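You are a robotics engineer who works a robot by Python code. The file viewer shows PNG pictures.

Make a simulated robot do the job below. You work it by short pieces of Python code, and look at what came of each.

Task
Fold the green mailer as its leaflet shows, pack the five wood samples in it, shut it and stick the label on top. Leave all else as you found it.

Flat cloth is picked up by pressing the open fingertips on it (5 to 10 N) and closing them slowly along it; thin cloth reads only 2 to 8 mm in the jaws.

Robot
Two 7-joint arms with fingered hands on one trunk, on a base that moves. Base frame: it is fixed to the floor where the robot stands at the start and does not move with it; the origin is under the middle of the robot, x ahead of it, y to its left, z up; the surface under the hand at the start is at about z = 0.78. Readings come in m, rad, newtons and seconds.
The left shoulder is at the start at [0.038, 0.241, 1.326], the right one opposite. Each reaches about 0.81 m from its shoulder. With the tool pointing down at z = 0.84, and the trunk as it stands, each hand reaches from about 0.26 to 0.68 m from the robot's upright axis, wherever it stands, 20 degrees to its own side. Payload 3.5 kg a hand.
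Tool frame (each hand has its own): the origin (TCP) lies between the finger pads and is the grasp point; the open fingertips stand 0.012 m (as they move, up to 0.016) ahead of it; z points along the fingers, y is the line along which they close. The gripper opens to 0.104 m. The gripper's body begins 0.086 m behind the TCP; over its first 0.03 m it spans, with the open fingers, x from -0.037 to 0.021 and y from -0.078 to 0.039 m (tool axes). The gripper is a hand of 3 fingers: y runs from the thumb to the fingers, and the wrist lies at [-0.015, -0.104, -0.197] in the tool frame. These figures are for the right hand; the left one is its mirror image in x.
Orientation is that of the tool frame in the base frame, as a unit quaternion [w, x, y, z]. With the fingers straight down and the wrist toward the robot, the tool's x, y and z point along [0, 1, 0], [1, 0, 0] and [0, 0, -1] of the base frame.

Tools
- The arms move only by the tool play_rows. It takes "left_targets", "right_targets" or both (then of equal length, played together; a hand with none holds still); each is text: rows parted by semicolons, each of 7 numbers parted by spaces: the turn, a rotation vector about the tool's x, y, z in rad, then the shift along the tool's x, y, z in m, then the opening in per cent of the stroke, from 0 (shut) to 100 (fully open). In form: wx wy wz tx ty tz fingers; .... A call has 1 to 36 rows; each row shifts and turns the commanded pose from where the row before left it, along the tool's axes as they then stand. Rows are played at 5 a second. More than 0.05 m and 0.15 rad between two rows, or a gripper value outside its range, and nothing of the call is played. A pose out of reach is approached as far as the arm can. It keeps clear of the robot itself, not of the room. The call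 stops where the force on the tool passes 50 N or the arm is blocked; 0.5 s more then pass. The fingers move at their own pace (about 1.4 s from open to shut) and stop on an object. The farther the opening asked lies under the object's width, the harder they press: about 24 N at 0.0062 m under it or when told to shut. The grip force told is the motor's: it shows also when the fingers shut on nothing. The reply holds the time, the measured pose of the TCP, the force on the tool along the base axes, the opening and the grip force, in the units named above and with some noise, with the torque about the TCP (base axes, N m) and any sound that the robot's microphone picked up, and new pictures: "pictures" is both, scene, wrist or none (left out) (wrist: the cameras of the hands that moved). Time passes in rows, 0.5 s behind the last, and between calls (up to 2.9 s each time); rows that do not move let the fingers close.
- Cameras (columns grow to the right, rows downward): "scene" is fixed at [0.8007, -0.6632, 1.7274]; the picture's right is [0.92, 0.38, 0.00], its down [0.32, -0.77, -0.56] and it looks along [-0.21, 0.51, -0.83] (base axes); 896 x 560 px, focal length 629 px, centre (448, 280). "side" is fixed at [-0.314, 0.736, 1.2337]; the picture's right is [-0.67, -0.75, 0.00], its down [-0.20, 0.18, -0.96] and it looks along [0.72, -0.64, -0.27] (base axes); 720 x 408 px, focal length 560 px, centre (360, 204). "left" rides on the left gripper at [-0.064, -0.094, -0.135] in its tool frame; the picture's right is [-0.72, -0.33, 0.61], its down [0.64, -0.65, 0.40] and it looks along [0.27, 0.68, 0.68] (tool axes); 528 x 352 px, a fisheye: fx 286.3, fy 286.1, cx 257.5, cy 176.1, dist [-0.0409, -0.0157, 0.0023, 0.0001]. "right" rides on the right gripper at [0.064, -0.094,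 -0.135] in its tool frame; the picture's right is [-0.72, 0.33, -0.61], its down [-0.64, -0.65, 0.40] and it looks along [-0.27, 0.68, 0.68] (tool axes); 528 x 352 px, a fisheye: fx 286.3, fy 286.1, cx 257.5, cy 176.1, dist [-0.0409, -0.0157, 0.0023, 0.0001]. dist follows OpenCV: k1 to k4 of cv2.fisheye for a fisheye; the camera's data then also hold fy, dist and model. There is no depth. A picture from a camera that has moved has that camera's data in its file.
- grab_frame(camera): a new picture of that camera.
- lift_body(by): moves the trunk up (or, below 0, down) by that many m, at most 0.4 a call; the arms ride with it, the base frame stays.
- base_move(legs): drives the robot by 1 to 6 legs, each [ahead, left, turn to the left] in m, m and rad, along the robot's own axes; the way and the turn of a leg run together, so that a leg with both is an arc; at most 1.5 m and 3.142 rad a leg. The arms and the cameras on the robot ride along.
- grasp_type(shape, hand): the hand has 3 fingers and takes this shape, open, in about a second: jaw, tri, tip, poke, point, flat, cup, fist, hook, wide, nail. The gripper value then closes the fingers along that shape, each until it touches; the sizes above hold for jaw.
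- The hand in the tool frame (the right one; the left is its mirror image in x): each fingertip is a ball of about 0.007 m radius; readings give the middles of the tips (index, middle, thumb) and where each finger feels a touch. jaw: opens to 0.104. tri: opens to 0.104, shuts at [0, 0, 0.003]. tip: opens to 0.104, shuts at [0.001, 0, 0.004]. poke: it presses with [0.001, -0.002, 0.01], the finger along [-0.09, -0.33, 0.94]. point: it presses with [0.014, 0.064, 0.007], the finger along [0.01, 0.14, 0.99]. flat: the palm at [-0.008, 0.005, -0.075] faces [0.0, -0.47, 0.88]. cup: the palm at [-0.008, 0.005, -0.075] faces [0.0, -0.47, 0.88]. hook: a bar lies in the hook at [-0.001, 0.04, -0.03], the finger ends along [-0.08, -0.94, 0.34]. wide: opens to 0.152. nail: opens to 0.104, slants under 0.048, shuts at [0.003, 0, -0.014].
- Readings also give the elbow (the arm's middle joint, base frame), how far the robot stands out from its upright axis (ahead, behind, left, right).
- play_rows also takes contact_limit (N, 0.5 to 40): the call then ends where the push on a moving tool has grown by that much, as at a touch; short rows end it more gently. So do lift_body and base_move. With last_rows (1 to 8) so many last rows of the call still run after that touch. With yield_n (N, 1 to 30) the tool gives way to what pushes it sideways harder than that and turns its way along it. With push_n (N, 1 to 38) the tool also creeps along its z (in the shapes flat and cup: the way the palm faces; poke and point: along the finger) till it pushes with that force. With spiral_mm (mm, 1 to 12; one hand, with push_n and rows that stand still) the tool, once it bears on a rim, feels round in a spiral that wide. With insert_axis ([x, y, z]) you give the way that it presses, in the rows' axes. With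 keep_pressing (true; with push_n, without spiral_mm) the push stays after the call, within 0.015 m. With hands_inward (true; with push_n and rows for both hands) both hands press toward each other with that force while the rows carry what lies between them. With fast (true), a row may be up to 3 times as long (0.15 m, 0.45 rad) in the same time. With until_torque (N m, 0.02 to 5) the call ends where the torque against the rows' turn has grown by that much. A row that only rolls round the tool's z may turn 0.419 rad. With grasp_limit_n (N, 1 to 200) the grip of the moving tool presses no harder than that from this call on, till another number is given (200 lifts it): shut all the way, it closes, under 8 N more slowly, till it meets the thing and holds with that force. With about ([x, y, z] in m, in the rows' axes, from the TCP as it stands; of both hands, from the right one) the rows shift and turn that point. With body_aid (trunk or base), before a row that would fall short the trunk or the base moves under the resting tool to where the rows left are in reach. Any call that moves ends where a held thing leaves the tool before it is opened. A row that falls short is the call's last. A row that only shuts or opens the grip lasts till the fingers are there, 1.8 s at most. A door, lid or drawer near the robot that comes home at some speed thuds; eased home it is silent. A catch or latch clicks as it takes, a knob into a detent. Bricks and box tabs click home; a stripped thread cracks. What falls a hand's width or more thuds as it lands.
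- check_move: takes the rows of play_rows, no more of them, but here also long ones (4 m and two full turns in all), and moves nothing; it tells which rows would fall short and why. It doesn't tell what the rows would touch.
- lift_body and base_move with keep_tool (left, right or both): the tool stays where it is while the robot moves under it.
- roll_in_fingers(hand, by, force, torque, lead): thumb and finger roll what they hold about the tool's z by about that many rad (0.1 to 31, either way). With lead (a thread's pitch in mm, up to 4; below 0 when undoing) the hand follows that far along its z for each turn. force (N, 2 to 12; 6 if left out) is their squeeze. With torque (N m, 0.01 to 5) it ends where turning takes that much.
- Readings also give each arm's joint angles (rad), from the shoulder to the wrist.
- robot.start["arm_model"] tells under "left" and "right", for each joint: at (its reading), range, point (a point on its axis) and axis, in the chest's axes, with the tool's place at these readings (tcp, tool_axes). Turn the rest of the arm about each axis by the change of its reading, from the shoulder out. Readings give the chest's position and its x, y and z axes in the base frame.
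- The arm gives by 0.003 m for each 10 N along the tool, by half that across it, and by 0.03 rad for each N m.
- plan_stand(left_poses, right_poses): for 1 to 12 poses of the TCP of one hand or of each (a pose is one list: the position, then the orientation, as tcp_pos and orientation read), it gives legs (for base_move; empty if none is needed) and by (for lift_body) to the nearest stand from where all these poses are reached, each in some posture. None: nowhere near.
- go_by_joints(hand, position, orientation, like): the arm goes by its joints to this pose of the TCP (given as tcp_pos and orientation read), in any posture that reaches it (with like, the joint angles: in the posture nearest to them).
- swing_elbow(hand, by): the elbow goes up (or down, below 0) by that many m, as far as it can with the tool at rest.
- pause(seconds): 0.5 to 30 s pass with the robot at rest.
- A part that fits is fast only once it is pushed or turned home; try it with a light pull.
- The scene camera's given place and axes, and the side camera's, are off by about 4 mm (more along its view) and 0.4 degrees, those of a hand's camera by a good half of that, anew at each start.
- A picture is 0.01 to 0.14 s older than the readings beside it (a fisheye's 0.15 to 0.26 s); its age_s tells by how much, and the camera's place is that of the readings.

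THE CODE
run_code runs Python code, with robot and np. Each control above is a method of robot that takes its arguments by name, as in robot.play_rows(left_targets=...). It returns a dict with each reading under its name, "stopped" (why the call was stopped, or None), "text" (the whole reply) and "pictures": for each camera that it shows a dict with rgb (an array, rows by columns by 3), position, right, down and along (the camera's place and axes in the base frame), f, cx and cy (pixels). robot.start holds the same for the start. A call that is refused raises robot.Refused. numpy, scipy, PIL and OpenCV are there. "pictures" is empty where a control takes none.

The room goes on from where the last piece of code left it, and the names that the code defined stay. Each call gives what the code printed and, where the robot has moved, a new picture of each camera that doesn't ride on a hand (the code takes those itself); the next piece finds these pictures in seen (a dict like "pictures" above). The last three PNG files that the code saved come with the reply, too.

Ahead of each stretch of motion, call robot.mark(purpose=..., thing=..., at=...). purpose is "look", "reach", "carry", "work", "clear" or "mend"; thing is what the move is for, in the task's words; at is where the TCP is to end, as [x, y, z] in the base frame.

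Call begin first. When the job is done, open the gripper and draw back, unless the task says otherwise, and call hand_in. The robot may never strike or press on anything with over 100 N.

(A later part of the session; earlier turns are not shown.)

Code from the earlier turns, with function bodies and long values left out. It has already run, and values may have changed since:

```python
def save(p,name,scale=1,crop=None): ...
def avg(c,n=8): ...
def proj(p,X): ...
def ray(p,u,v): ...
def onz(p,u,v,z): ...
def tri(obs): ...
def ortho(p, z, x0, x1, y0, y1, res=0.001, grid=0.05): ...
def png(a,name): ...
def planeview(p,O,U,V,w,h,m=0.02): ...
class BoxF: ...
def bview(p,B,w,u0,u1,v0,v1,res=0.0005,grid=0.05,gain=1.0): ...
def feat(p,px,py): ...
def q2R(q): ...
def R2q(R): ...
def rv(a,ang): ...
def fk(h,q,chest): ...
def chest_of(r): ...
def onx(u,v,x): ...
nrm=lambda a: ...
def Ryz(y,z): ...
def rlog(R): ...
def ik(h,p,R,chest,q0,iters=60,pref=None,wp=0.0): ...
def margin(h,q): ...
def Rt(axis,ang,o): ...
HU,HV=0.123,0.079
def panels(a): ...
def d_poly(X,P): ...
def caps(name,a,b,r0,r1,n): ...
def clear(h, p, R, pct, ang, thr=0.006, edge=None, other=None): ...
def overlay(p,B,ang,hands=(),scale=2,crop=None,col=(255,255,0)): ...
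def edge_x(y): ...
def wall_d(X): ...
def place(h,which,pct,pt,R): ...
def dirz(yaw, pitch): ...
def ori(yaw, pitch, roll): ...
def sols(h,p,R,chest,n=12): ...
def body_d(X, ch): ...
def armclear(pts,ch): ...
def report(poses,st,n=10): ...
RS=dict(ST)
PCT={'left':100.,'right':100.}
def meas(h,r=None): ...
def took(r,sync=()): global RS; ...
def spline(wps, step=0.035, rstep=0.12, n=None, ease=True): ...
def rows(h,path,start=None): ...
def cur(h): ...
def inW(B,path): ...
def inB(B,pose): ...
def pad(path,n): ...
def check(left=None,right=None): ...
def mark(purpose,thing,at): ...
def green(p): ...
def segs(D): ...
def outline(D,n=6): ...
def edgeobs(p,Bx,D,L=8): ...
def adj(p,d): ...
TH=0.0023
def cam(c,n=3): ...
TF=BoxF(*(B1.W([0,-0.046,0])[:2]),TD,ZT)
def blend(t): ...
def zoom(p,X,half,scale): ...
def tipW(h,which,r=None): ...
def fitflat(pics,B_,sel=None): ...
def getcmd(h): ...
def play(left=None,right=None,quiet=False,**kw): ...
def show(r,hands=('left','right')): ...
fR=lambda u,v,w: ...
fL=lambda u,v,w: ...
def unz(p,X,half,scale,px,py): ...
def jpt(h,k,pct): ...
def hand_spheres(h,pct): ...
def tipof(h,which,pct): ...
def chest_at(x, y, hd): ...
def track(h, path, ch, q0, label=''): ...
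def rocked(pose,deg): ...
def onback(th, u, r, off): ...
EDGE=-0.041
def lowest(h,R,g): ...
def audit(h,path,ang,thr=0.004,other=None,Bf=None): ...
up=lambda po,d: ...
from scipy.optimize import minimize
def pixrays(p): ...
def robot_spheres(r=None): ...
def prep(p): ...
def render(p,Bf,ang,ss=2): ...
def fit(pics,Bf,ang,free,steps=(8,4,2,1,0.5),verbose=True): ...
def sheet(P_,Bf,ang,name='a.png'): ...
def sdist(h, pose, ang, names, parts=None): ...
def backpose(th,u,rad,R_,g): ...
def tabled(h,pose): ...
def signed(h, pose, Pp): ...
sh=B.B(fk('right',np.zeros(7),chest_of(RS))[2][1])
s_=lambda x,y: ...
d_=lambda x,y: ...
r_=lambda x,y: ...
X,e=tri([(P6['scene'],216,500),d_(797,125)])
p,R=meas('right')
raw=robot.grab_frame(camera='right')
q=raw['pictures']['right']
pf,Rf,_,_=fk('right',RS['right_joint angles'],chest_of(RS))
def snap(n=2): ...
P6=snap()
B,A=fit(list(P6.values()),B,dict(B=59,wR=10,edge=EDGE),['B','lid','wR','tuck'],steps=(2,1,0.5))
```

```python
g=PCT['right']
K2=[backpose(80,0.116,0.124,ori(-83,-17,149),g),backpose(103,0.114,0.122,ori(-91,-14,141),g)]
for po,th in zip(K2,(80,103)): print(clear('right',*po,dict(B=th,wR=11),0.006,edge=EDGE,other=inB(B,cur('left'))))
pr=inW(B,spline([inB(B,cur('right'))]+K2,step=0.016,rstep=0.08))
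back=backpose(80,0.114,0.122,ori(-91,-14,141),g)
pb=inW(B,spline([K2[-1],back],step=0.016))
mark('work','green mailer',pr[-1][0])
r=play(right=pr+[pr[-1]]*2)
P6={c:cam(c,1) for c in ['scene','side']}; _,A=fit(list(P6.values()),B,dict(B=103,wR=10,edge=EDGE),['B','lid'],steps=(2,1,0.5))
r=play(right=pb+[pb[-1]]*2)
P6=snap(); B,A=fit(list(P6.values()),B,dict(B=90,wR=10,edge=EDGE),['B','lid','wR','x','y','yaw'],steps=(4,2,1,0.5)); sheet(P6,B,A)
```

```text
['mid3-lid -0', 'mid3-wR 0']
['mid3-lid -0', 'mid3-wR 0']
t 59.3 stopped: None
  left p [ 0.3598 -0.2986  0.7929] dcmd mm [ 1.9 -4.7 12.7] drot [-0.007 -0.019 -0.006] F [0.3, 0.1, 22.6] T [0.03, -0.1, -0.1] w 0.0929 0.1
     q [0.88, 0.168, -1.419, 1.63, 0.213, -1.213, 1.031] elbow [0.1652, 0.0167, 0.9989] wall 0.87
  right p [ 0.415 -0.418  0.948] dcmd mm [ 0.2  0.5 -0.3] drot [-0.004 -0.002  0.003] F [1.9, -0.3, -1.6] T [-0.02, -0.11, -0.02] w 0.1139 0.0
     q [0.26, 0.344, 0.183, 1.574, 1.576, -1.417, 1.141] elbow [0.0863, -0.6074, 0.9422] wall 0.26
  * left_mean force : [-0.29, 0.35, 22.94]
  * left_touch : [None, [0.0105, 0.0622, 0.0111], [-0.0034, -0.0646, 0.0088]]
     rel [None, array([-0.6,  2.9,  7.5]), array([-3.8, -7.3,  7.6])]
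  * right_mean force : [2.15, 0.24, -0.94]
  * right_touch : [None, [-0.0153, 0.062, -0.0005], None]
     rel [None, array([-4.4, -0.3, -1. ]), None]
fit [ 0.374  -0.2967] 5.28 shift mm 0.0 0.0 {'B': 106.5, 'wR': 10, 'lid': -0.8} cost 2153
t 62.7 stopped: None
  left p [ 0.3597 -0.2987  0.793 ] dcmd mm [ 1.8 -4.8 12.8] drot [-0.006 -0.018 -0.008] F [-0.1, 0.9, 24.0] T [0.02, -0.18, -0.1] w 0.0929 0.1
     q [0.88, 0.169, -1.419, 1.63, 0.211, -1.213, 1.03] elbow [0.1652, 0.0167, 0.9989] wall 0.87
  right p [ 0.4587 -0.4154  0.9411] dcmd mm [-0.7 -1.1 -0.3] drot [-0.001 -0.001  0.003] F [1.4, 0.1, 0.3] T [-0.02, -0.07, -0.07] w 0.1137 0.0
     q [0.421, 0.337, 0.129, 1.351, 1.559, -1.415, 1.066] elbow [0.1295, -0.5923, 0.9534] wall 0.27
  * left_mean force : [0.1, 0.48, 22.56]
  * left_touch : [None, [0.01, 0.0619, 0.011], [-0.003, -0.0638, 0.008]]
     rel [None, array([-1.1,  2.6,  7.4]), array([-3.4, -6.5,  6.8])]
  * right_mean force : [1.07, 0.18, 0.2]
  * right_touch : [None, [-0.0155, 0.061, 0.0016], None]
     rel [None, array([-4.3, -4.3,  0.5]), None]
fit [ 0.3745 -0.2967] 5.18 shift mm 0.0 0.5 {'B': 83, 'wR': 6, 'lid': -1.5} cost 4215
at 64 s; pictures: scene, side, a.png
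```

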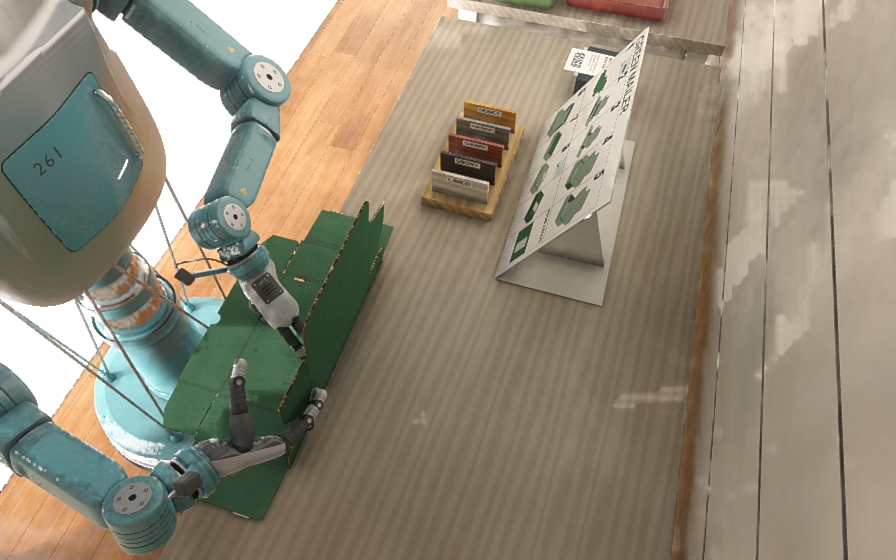

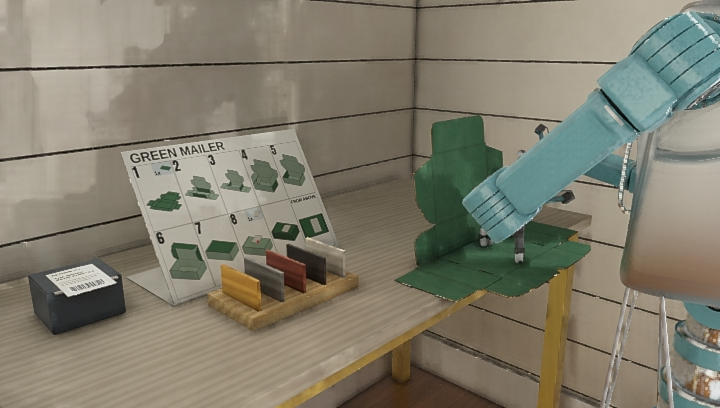

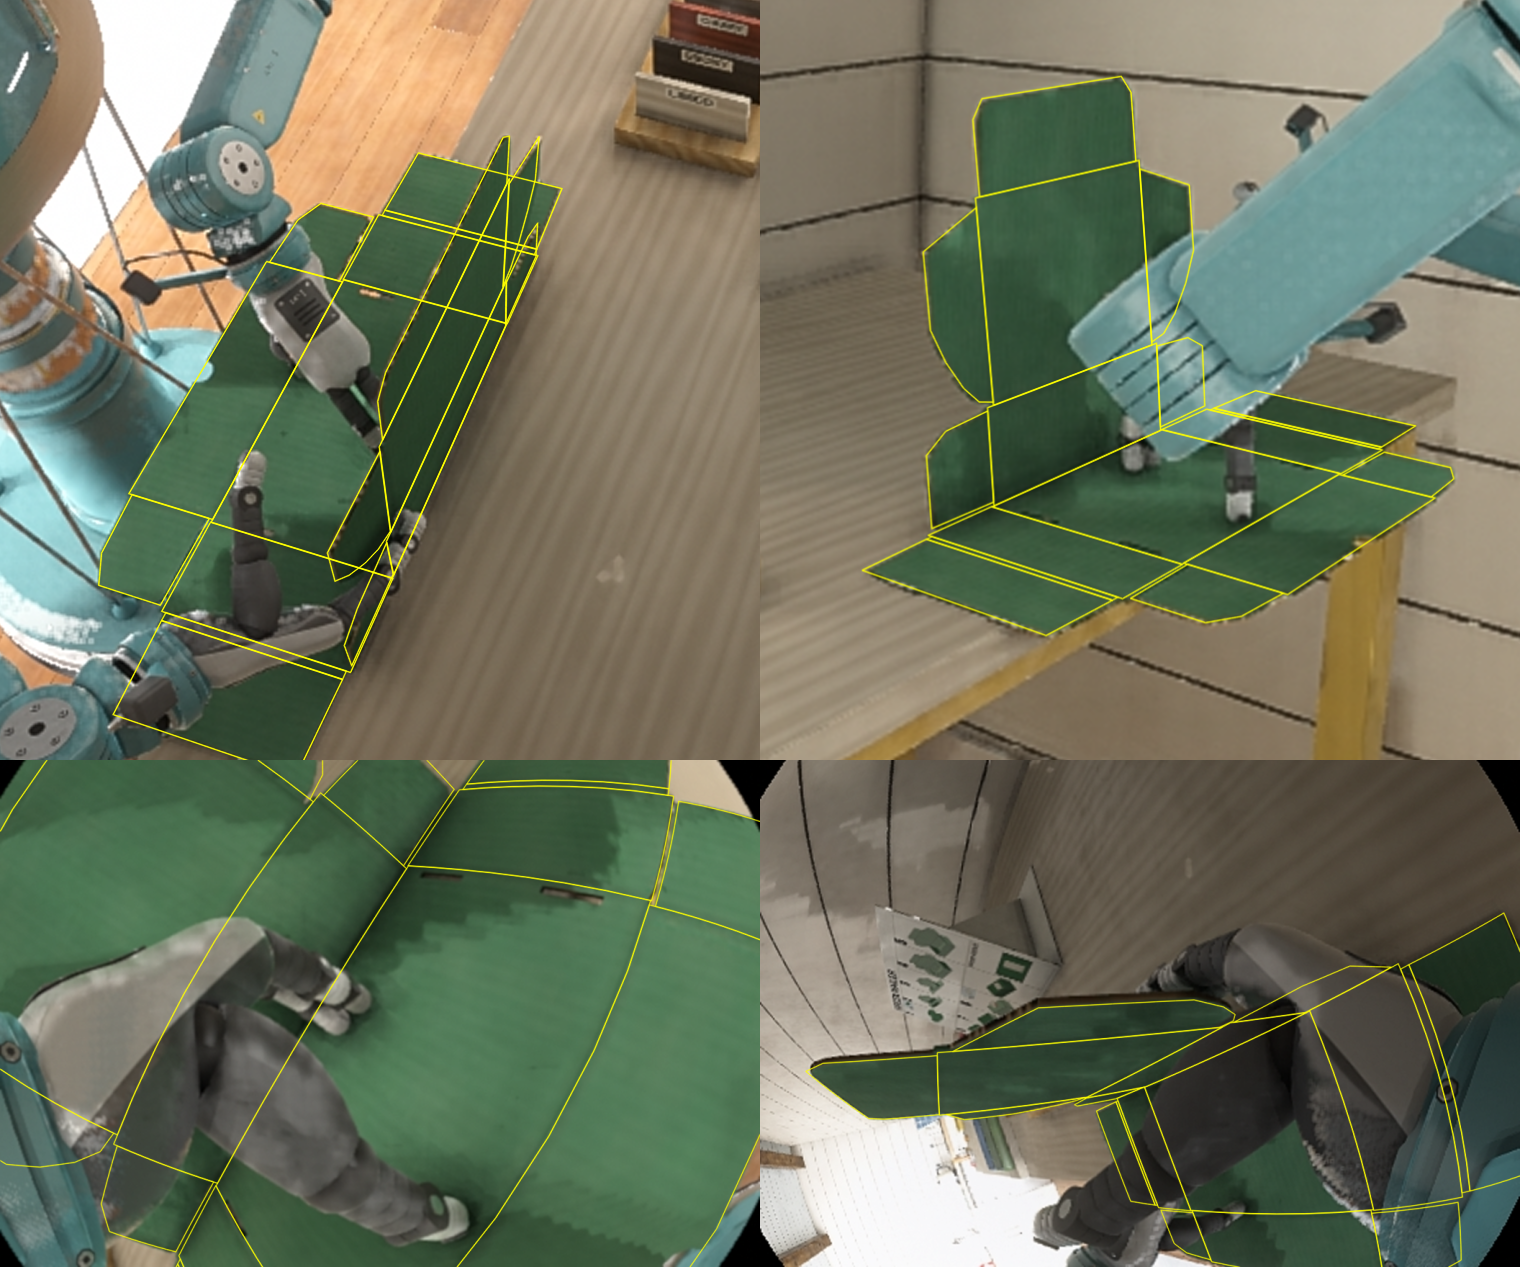

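```python
r=took(robot.pause(seconds=2.5)); print(r['text'])
```

```text
clock: 68.3
left_tcp_pos: [0.3597, -0.2984, 0.7929]
left_orientation: [0.012, 0.82, 0.572, 0.008]
left_wrist_force: [-0.3, 1.1, 22.7]
left_mean force: [-0.52, 0.8, 22.45]
left_torque: [0.01, -0.3, -0.19]
left_grip_width: 0.0916
left_gripper_force: 0.2
left_shape: jaw
left_fingertips: [[-0.0063, 0.059, 0.0031], [0.0111, 0.0593, 0.0036], [-0.0014, -0.0584, 0.0008]]
left_touch: [-, [0.01, 0.0625, 0.0105], [-0.004, -0.0637, 0.0077]]
left_joint angles: [0.88, 0.169, -1.419, 1.63, 0.211, -1.211, 1.03]
left_elbow: [0.1639, 0.015, 1.0017]
right_tcp_pos: [0.4587, -0.4154, 0.941]
right_orientation: [0.756, -0.569, -0.238, -0.222]
right_wrist_force: [1.7, 0.1, -0.7]
right_mean force: [1.13, 0.02, -0.33]
right_torque: [0.0, -0.06, 0.0]
right_grip_width: 0.1141
right_gripper_force: 0.1
right_shape: wide
right_fingertips: [[0.005, 0.0635, 0.0005], [-0.0118, 0.0639, 0.0014], [0.0002, -0.0641, -0.0009]]
right_touch: [-, [-0.0155, 0.0603, 0.0007], -]
right_joint angles: [0.421, 0.337, 0.129, 1.351, 1.559, -1.414, 1.068]
right_elbow: [0.1295, -0.5923, 0.9534]
trunk travel left (down, up): [-0.312, 0.442]
robot x, y, heading: [-0.0829, -0.2723, 0.103]
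stands out: [0.577, 0.24, 0.32, 0.459]
chest position: [-0.04, -0.269, 1.2181]
chest axes: [[0.9878, 0.1023, -0.117], [-0.1031, 0.9947, -0.0003], [0.1163, 0.0124, 0.9931]]
at 68 s; pictures: scene, side
```

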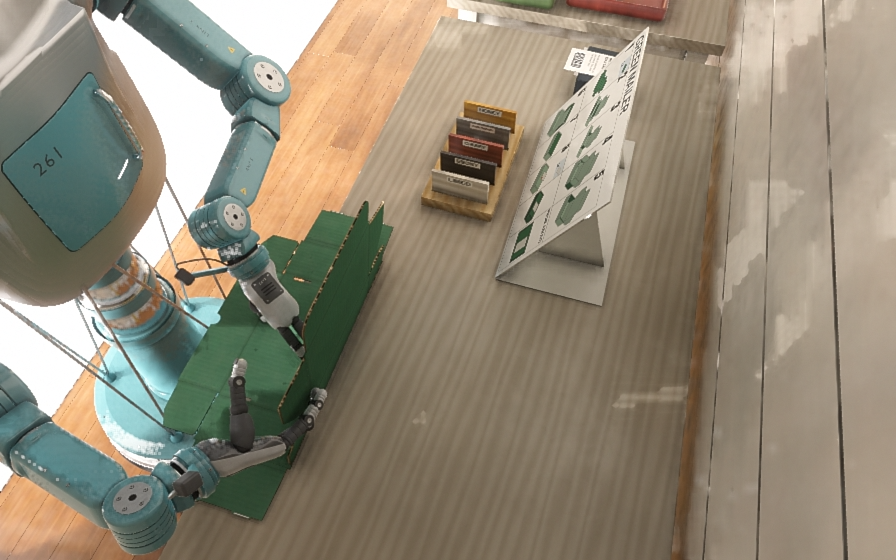

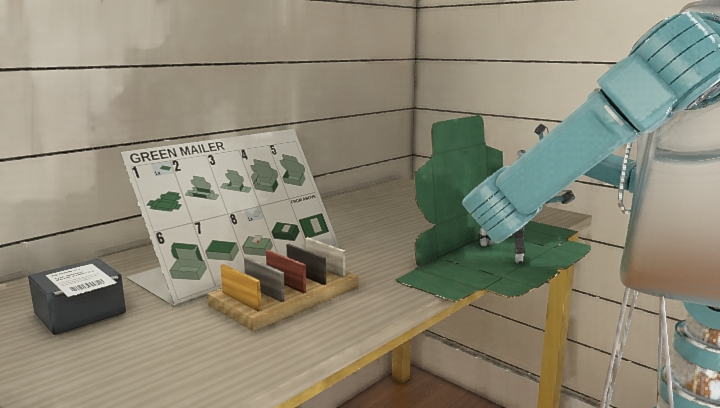

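```python
g=PCT['right']
prev=np.array([-88,-14,141,0.114,0.118]); KP={}
Pall=['wR','eBR','lid','B','oR','iR','eFR','F','floor','tuck']
for th in [85,100,115,127,138]:
    def mkp(x): return backpose(th,x[3],x[4],ori(*x[:3]),g)
    def cst(x):
        po=mkp(x); Pn=panels(dict(B=th,wR=8)); N,C,r=hand_spheres('right',po[2]); X=po[0]+C@po[1].T
        nt=np.array([n not in('idx3','mid3') for n in N]); fing=np.array([n[:3] in('idx','mid') for n in N]); c=0
        for nme in Pall:
            mg=np.where(fing,0.004,0.012)[nt]
            c+=(np.maximum(mg-(d_poly(X[nt],Pn[nme])-r[nt]-TH/2),0)**2).sum()*3e5
        n=np.array([0,-np.sin(np.radians(th)),np.cos(np.radians(th))])
        c+=max(0.03-(po[0]+po[1]@tipof('right','th',g)-[0,HV,0])@n,0)**2*1e5
        c+=max(0.015-tabled('right',po),0)**2*1e6
        wr=po[0]+po[1]@[-0.015,-0.104,-0.197]; d=np.linalg.norm(wr-sh); c+=max(d-0.53,0)**2*1e4+max(0.38-d,0)**2*1e3
        c+=(((x-prev)/[15,15,20,0.02,0.015])**2).sum()*0.5+(max(x[3]-0.112,0)/0.008)**2+(max(0.105-x[4],0)/0.004)**2+(max(x[4]-0.12,0)/0.004)**2
        return c
    sc=np.array([10,10,10,0.01,0.01]); x0=prev-[0,0,(th-85)*0.25,0,0]
    s=minimize(lambda z:cst(x0+z*sc),np.zeros(5),method='Powell',options=dict(xtol=0.02,ftol=1e-3)); x=x0+s.x*sc
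    KP[th]=mkp(x); prev=x
    print(th,x.round(3),'%.1f'%s.fun,clear('right',*KP[th],dict(B=th,wR=8),0.008,edge=EDGE))
rel=backpose(52,0.116,0.124,ori(-80,-16,150),g); print(clear('right',*rel,dict(B=60,wR=6),0.008,edge=EDGE))
pr=inW(B,spline([inB(B,cur('right')),rel]+list(KP.values()),step=0.02,rstep=0.1)); print(len(pr))
track('right',pr,chest_of(RS),RS['right_joint angles']); check(right=pr)
GH=70; Rh=ori(22,90,0)@rv([1,0,0],np.radians(-0.3))
hold=(place('left','th',GH,[-0.262,-0.025,0.0023+0.008],Rh),Rh,GH); print([hold[0]+Rh@tipof('left',k,GH) for k in ['idx','mid','th']])
for th in (90,110,125,140): print(th,clear('left',*hold,dict(B=th),0.015,edge=EDGE))
```

```text
85 [-88.156 -14.057 141.001   0.112   0.118] 0.0 ['mid3-lid -0', 'mid3-wR 1']
100 [-91.357 -14.277 139.958   0.112   0.117] 0.0 ['mid3-lid -0', 'mid3-wR 1']
115 [-95.6   -16.151 125.667   0.113   0.115] 0.3 ['mid3-lid -0', 'mid3-wR 0']
127 [-99.701 -15.485 113.533   0.113   0.115] 0.2 ['mid3-lid -0', 'mid3-wR 0']
138 [-103.606  -14.114  102.755    0.113    0.115] 0.2 ['mid3-lid -0', 'mid3-wR 1']
[]
17
 err 0.000 margin 0.46 wall 0.26 body 0.10 elbow z 0.92 q [ 0.12  0.2   0.32  1.31  1.83 -1.55  0.13]
every row is in reach
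right fingertips at the last pose, as now bent (base frame): [[0.393, -0.407, 0.874], [0.388, -0.403, 0.858], [0.276, -0.454, 0.895]]
[array([-0.224 ,  0.0525,  0.0101]), array([-0.2397,  0.0596,  0.0088]), array([-0.262 , -0.025 ,  0.0103])]
90 ['idx3-bL 12', 'mid3-iL 0', 'mid3-table 2']
110 ['idx3-bL 12', 'mid3-iL 0', 'mid3-table 2']
125 ['idx1-eBL 13', 'idx3-bL 12', 'mid3-iL 0', 'mid3-table 2']
140 ['idx3-bL 12', 'mid3-iL 0', 'mid3-table 2']
at 70 s; pictures: scene, side
```

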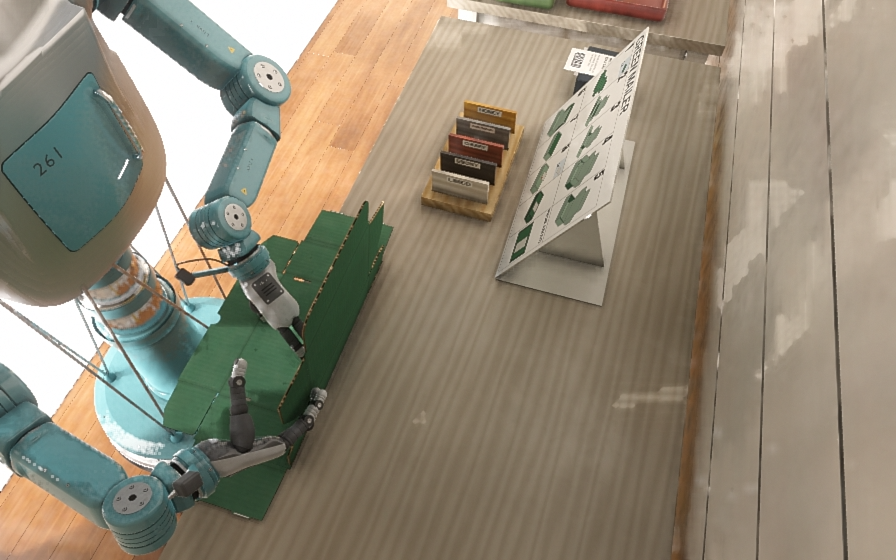

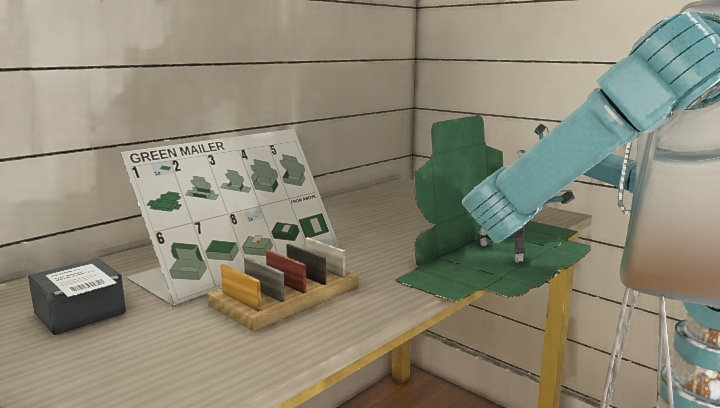

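```python
pr=inW(B,spline([inB(B,cur('right')),rel],step=0.018))
l0=inB(B,cur('left')); lm=inB(B,meas('left'))
pl=[cur('left')]*(len(pr))+inW(B,spline([l0,(lm[0]+[-0.003,0,0.016],l0[1],100),(np.array([-0.13,0.0,0.042]),Rh,GH+10),up(hold,[0,0,0.012]),up(hold,[0,0,0.001])]))
pl+=inW(B,[up(hold,[0,0,-0.005]),up(hold,[0,0,-0.010]),up(hold,[0,0,-0.0105]),up(hold,[0,0,-0.0105])])
audit('left',pl[len(pr)+2:-4],dict(B=62)); print(len(pl))
mark('work','green mailer',pl[-1][0])
r=play(pl,pr)
P6=snap(); B,A=fit(list(P6.values()),B,dict(B=62,wR=6,edge=EDGE),['B','lid','wR','x','y','yaw'],steps=(4,2,1,0.5)); sheet(P6,B,A)
```

```text
left 7 ['mid3-iL 1', 'mid3-table 3']
18
t 75.4 stopped: None
  left p [ 0.371  -0.0524  0.7939] dcmd mm [ 3.6 -1.9 11.9] drot [ 0.    -0.003 -0.   ] F [0.6, 0.9, 22.0] T [0.17, 0.38, 0.03] w 0.073 0.6
     q [0.855, 0.84, -1.29, 1.869, 0.48, -0.883, 0.817] elbow [0.0916, 0.1942, 1.056] wall 1.06
  right p [ 0.5121 -0.4084  0.9188] dcmd mm [-0.1 -0.8 -1.1] drot [ 0.001 -0.005  0.007] F [0.4, 0.2, 0.1] T [0.01, -0.01, -0.02] w 0.1145 0.1
     q [0.522, 0.286, 0.105, 1.164, 1.485, -1.297, 1.164] elbow [0.1541, -0.5809, 0.9614] wall 0.28
  * left_touch : [[-0.0094, 0.047, 0.0123], [0.0084, 0.0409, 0.0117], [-0.003, -0.0504, 0.0104]]
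     rel [array([-3.5,  3.8,  8.9]), array([-3.6, -0.3,  8.7]), array([-3.6, -4.4,  6.5])]
fit [ 0.3733 -0.2975] 4.98 shift mm 0.75 -1.25 {'B': 52.5, 'wR': 8.5, 'lid': 0.2} cost 4113
at 75 s; pictures: scene, side, a.png
```

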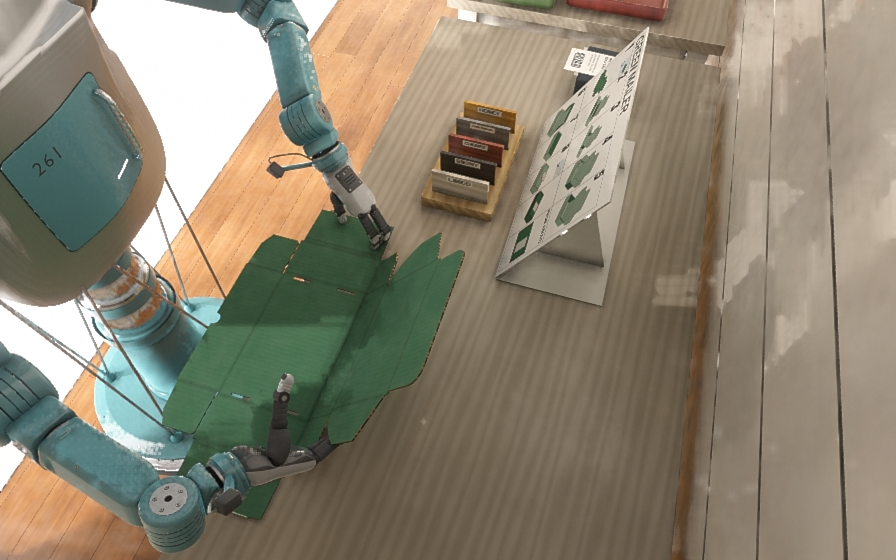

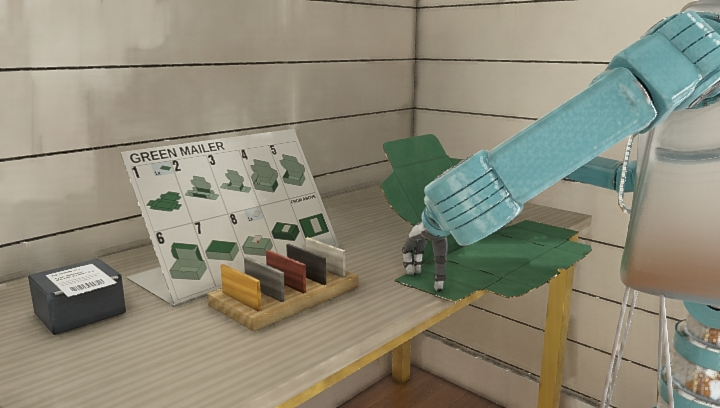

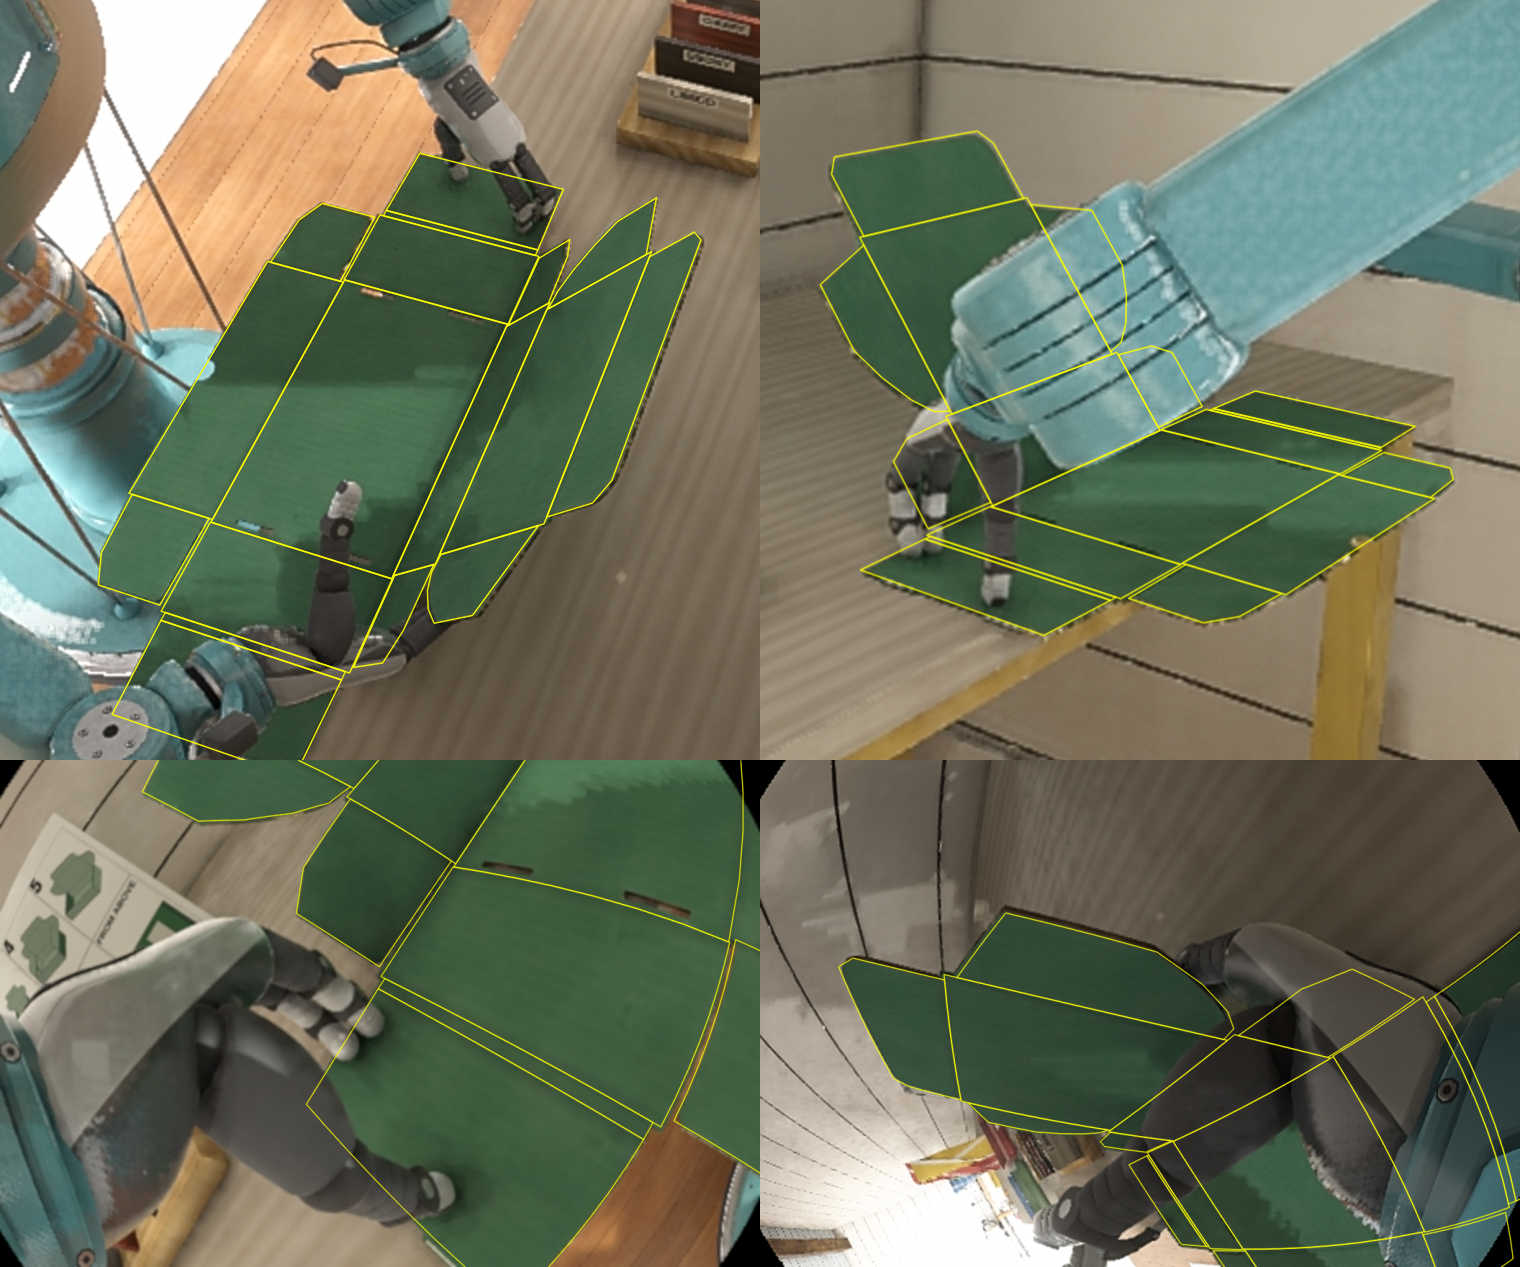

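```python
def optback(th,x0):
    def mkp(x): return backpose(th,x[3],x[4],ori(*x[:3]),g)
    def cst(x):
        po=mkp(x); Pn=panels(dict(B=th,wR=8)); N,C,r=hand_spheres('right',po[2]); X=po[0]+C@po[1].T
        nt=np.array([n not in('idx3','mid3') for n in N]); fing=np.array([n[:3] in('idx','mid') for n in N]); c=0
        for nme in Pall:
            mg=np.where(fing,0.004,0.012)[nt]
            c+=(np.maximum(mg-(d_poly(X[nt],Pn[nme])-r[nt]-TH/2),0)**2).sum()*3e5
        n=np.array([0,-np.sin(np.radians(th)),np.cos(np.radians(th))]); T=po[0]+po[1]@tipof('right','th',g)
        c+=max(0.025-(T-[0,HV,0])@n,0)**2*1e5+max(0.02-T[2],0)**2*1e5
        c+=max(0.015-tabled('right',po),0)**2*1e6
        wr=po[0]+po[1]@[-0.015,-0.104,-0.197]; d=np.linalg.norm(wr-sh); c+=max(d-0.53,0)**2*1e4+max(0.38-d,0)**2*1e3
        c+=(((x-x0)/[15,15,20,0.02,0.015])**2).sum()*0.5+(max(x[3]-0.112,0)/0.008)**2+(max(0.1-x[4],0)/0.004)**2+(max(x[4]-0.125,0)/0.004)**2
        return c
    sc=np.array([10,10,10,0.01,0.01])
    s=minimize(lambda z:cst(x0+z*sc),np.zeros(5),method='Powell',options=dict(xtol=0.02,ftol=1e-3)); x=x0+s.x*sc
    print(th,x.round(3),'%.1f'%s.fun,clear('right',*mkp(x),dict(B=th,wR=8),0.01,edge=EDGE)); return mkp(x),x
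KP[148],x=optback(148,np.array([-105,-5,97,0.112,0.115]))
KP[157],x=optback(157,x+[0,8,-4,0,0])
for th in (150,160): print(th,clear('left',*inB(B,meas('left')),GH,dict(B=th),0.015,edge=EDGE))
p1=inW(B,spline([inB(B,cur('right')),backpose(68,0.114,0.12,ori(-83,-15,146),g)]+[KP[k] for k in (85,100,115,127,138)],step=0.02,rstep=0.1))
p2=inW(B,spline([KP[138],KP[148],KP[157]],step=0.01,rstep=0.08))
track('right',p1+p2,chest_of(RS),RS['right_joint angles']); check(right=p1+p2)
```

```text
148 [-102.714   -4.975   89.587    0.112    0.116] 0.1 ['mid3-lid -0', 'mid3-wR 1']
157 [-96.874   1.21   78.939   0.112   0.121] 0.2 ['mid3-lid -0', 'mid3-wR 0']
150 ['idx3-bL 12', 'mid3-iL 2', 'mid3-table 4']
160 ['idx3-bL 12', 'mid3-iL 2', 'mid3-table 4']
 err 0.000 margin 0.46 wall 0.26 body 0.08 elbow z 0.92 q [ 0.02  0.1   0.41  1.3   1.83 -1.52 -0.5 ]
every row is in reach
right fingertips at the last pose, as now bent (base frame): [[0.359, -0.41, 0.847], [0.363, -0.409, 0.831], [0.238, -0.437, 0.817]]
at 75 s; pictures: scene, side
```

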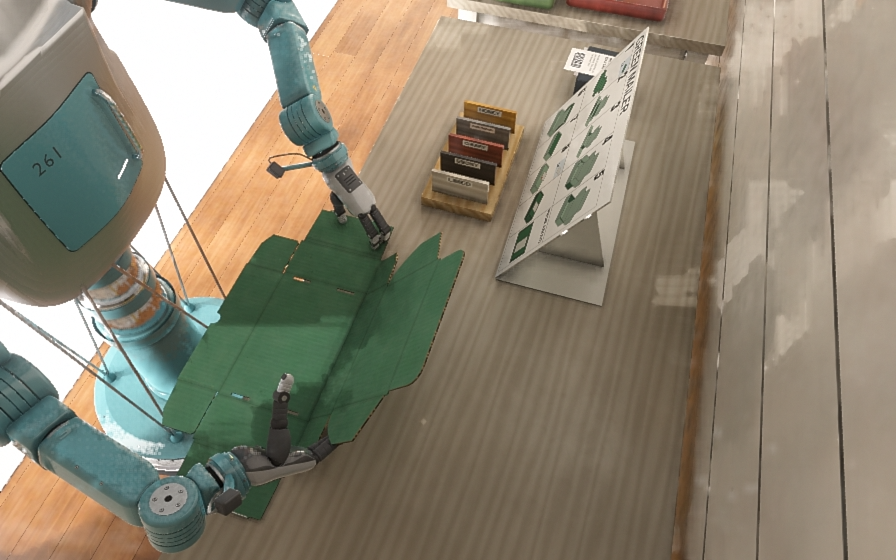

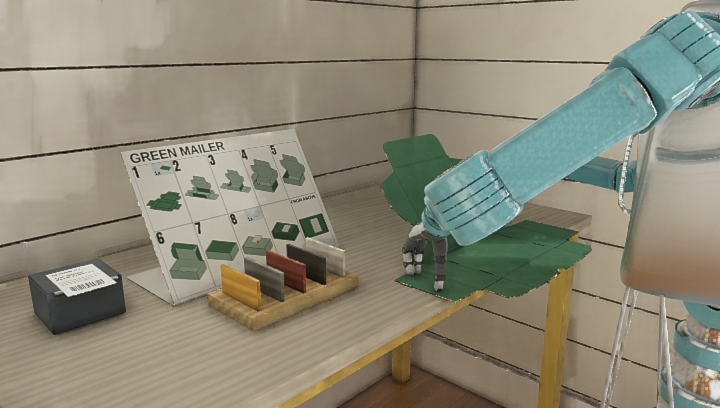

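```python
mark('work','green mailer',p2[-1][0])
r=play(right=p1+[p1[-1]]*2)
P6=snap(1); B,A=fit(list(P6.values()),B,dict(B=140,wR=8,edge=EDGE),['B','lid','wR','x','y','yaw'],steps=(4,2,1)); sheet(P6,B,A)
```

```text
t 79.1 stopped: None
  left p [ 0.3703 -0.0521  0.7947] dcmd mm [ 2.9 -1.6 12.7] drot [ 0.    -0.003 -0.007] F [1.1, -1.0, 20.2] T [0.14, 0.32, -0.04] w 0.0709 0.7
     q [0.855, 0.84, -1.292, 1.873, 0.48, -0.881, 0.815] elbow [0.0916, 0.1942, 1.056] wall 1.06
  right p [ 0.333  -0.4303  0.8819] dcmd mm [ 0.2 -0.2  0.1] drot [ 0.008 -0.005 -0.002] F [0.0, 0.1, 1.6] T [0.06, -0.1, -0.02] w 0.1125 0.2
     q [0.098, 0.229, 0.279, 1.316, 1.888, -1.508, 0.112] elbow [0.0379, -0.5799, 0.9237] wall 0.29
  * left_mean force : [-0.4, -0.86, 20.63]
  * left_touch : [[-0.0098, 0.0462, 0.0111], [0.0099, 0.0406, 0.0115], [-0.0023, -0.0515, 0.0101]]
     rel [array([-3.9,  3. ,  7.7]), array([-0.9, -0.5,  8.4]), array([-4.5, -6.5,  8.1])]
  * right_mean force : [0.56, 0.37, 2.14]
  * right_touch : [None, [-0.0161, 0.0624, 0.001], None]
     rel [None, array([-5. , -2.2, -1. ]), None]
fit [ 0.3633 -0.2974] 3.18 shift mm -1.0 -10.0 {'B': 134, 'wR': 6, 'lid': 1.0} cost 3686
at 79 s; pictures: scene, side, a.png
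```

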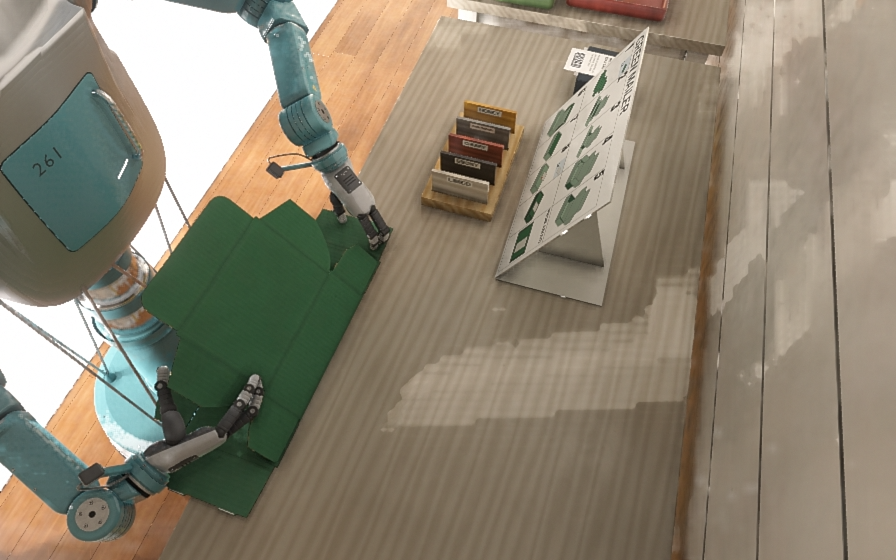

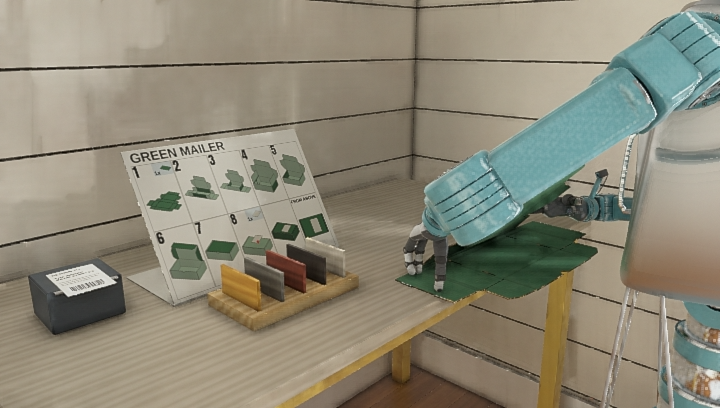

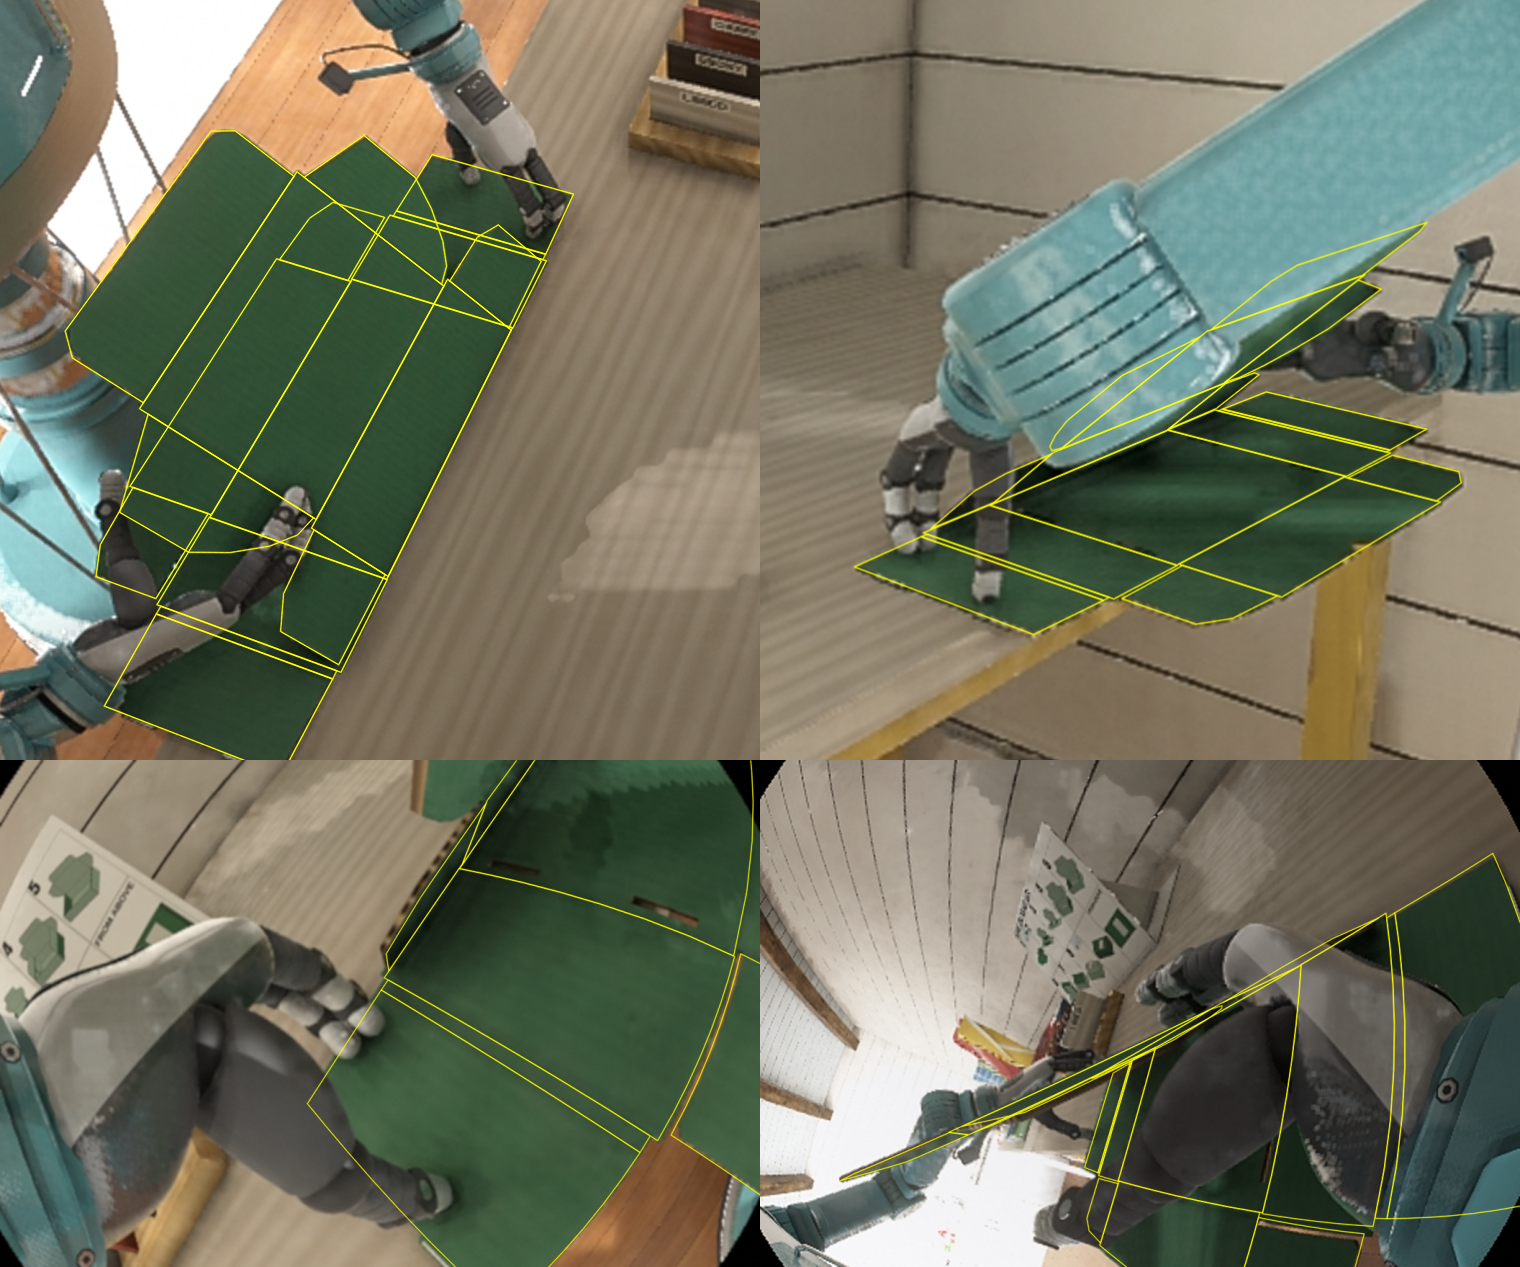

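```python
EDGE=B.B(TF.W([0.05,0,0]))[1]; print(EDGE)
p2=inW(B,spline([inB(B,cur('right')),KP[148],KP[157]],step=0.01,rstep=0.08))
r=play(right=p2+[p2[-1]]*3,contact_limit=5)
P6=snap(1); B,A=fit(list(P6.values()),B,dict(B=158,wR=6,edge=EDGE),['B','lid','x','y','yaw','rock'],steps=(4,2,1)); sheet(P6,B,A)
```

```text
-0.029515992956937433
t 81.5 stopped: stopped in row 6 (right hand): the force on the tool changed by as much as was asked; the commanded pose now lies on the row's line, as far along as the tool got
  left p [ 0.3709 -0.0529  0.7947] dcmd mm [ 3.5 -2.4 12.7] drot [-0.001 -0.009 -0.016] F [-0.6, -0.6, 3.0] T [0.01, 0.01, -0.04] w 0.0706 0.4
     q [0.857, 0.841, -1.29, 1.874, 0.483, -0.88, 0.806] elbow [0.0916, 0.1942, 1.056] wall 1.06
  right p [ 0.305  -0.4253  0.8602] dcmd mm [0.3 1.4 0.6] drot [ 0.009 -0.002  0.004] F [1.9, 1.6, 3.1] T [0.11, -0.2, -0.02] w 0.1122 0.1
     q [-0.007, 0.204, 0.288, 1.381, 1.925, -1.452, -0.206] elbow [0.0037, -0.5776, 0.918] wall 0.30
  * left_touch : [None, [0.0083, 0.0425, 0.0119], [-0.0031, -0.0497, 0.0105]]
     rel [None, array([-1.7, -0.5,  7.9]), array([-4.1, -6.3,  8. ])]
  * right_touch : [None, [-0.0156, 0.0576, 0.0019], None]
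     rel [None, array([-4.4, -3.6, -0.2]), None]
fit [ 0.3538 -0.2979] 1.18 shift mm 0.0 -9.5 {'B': 139, 'wR': 6, 'lid': 5.5, 'rock': 0.5} cost 5275
at 81 s; pictures: scene, side, a.png
```

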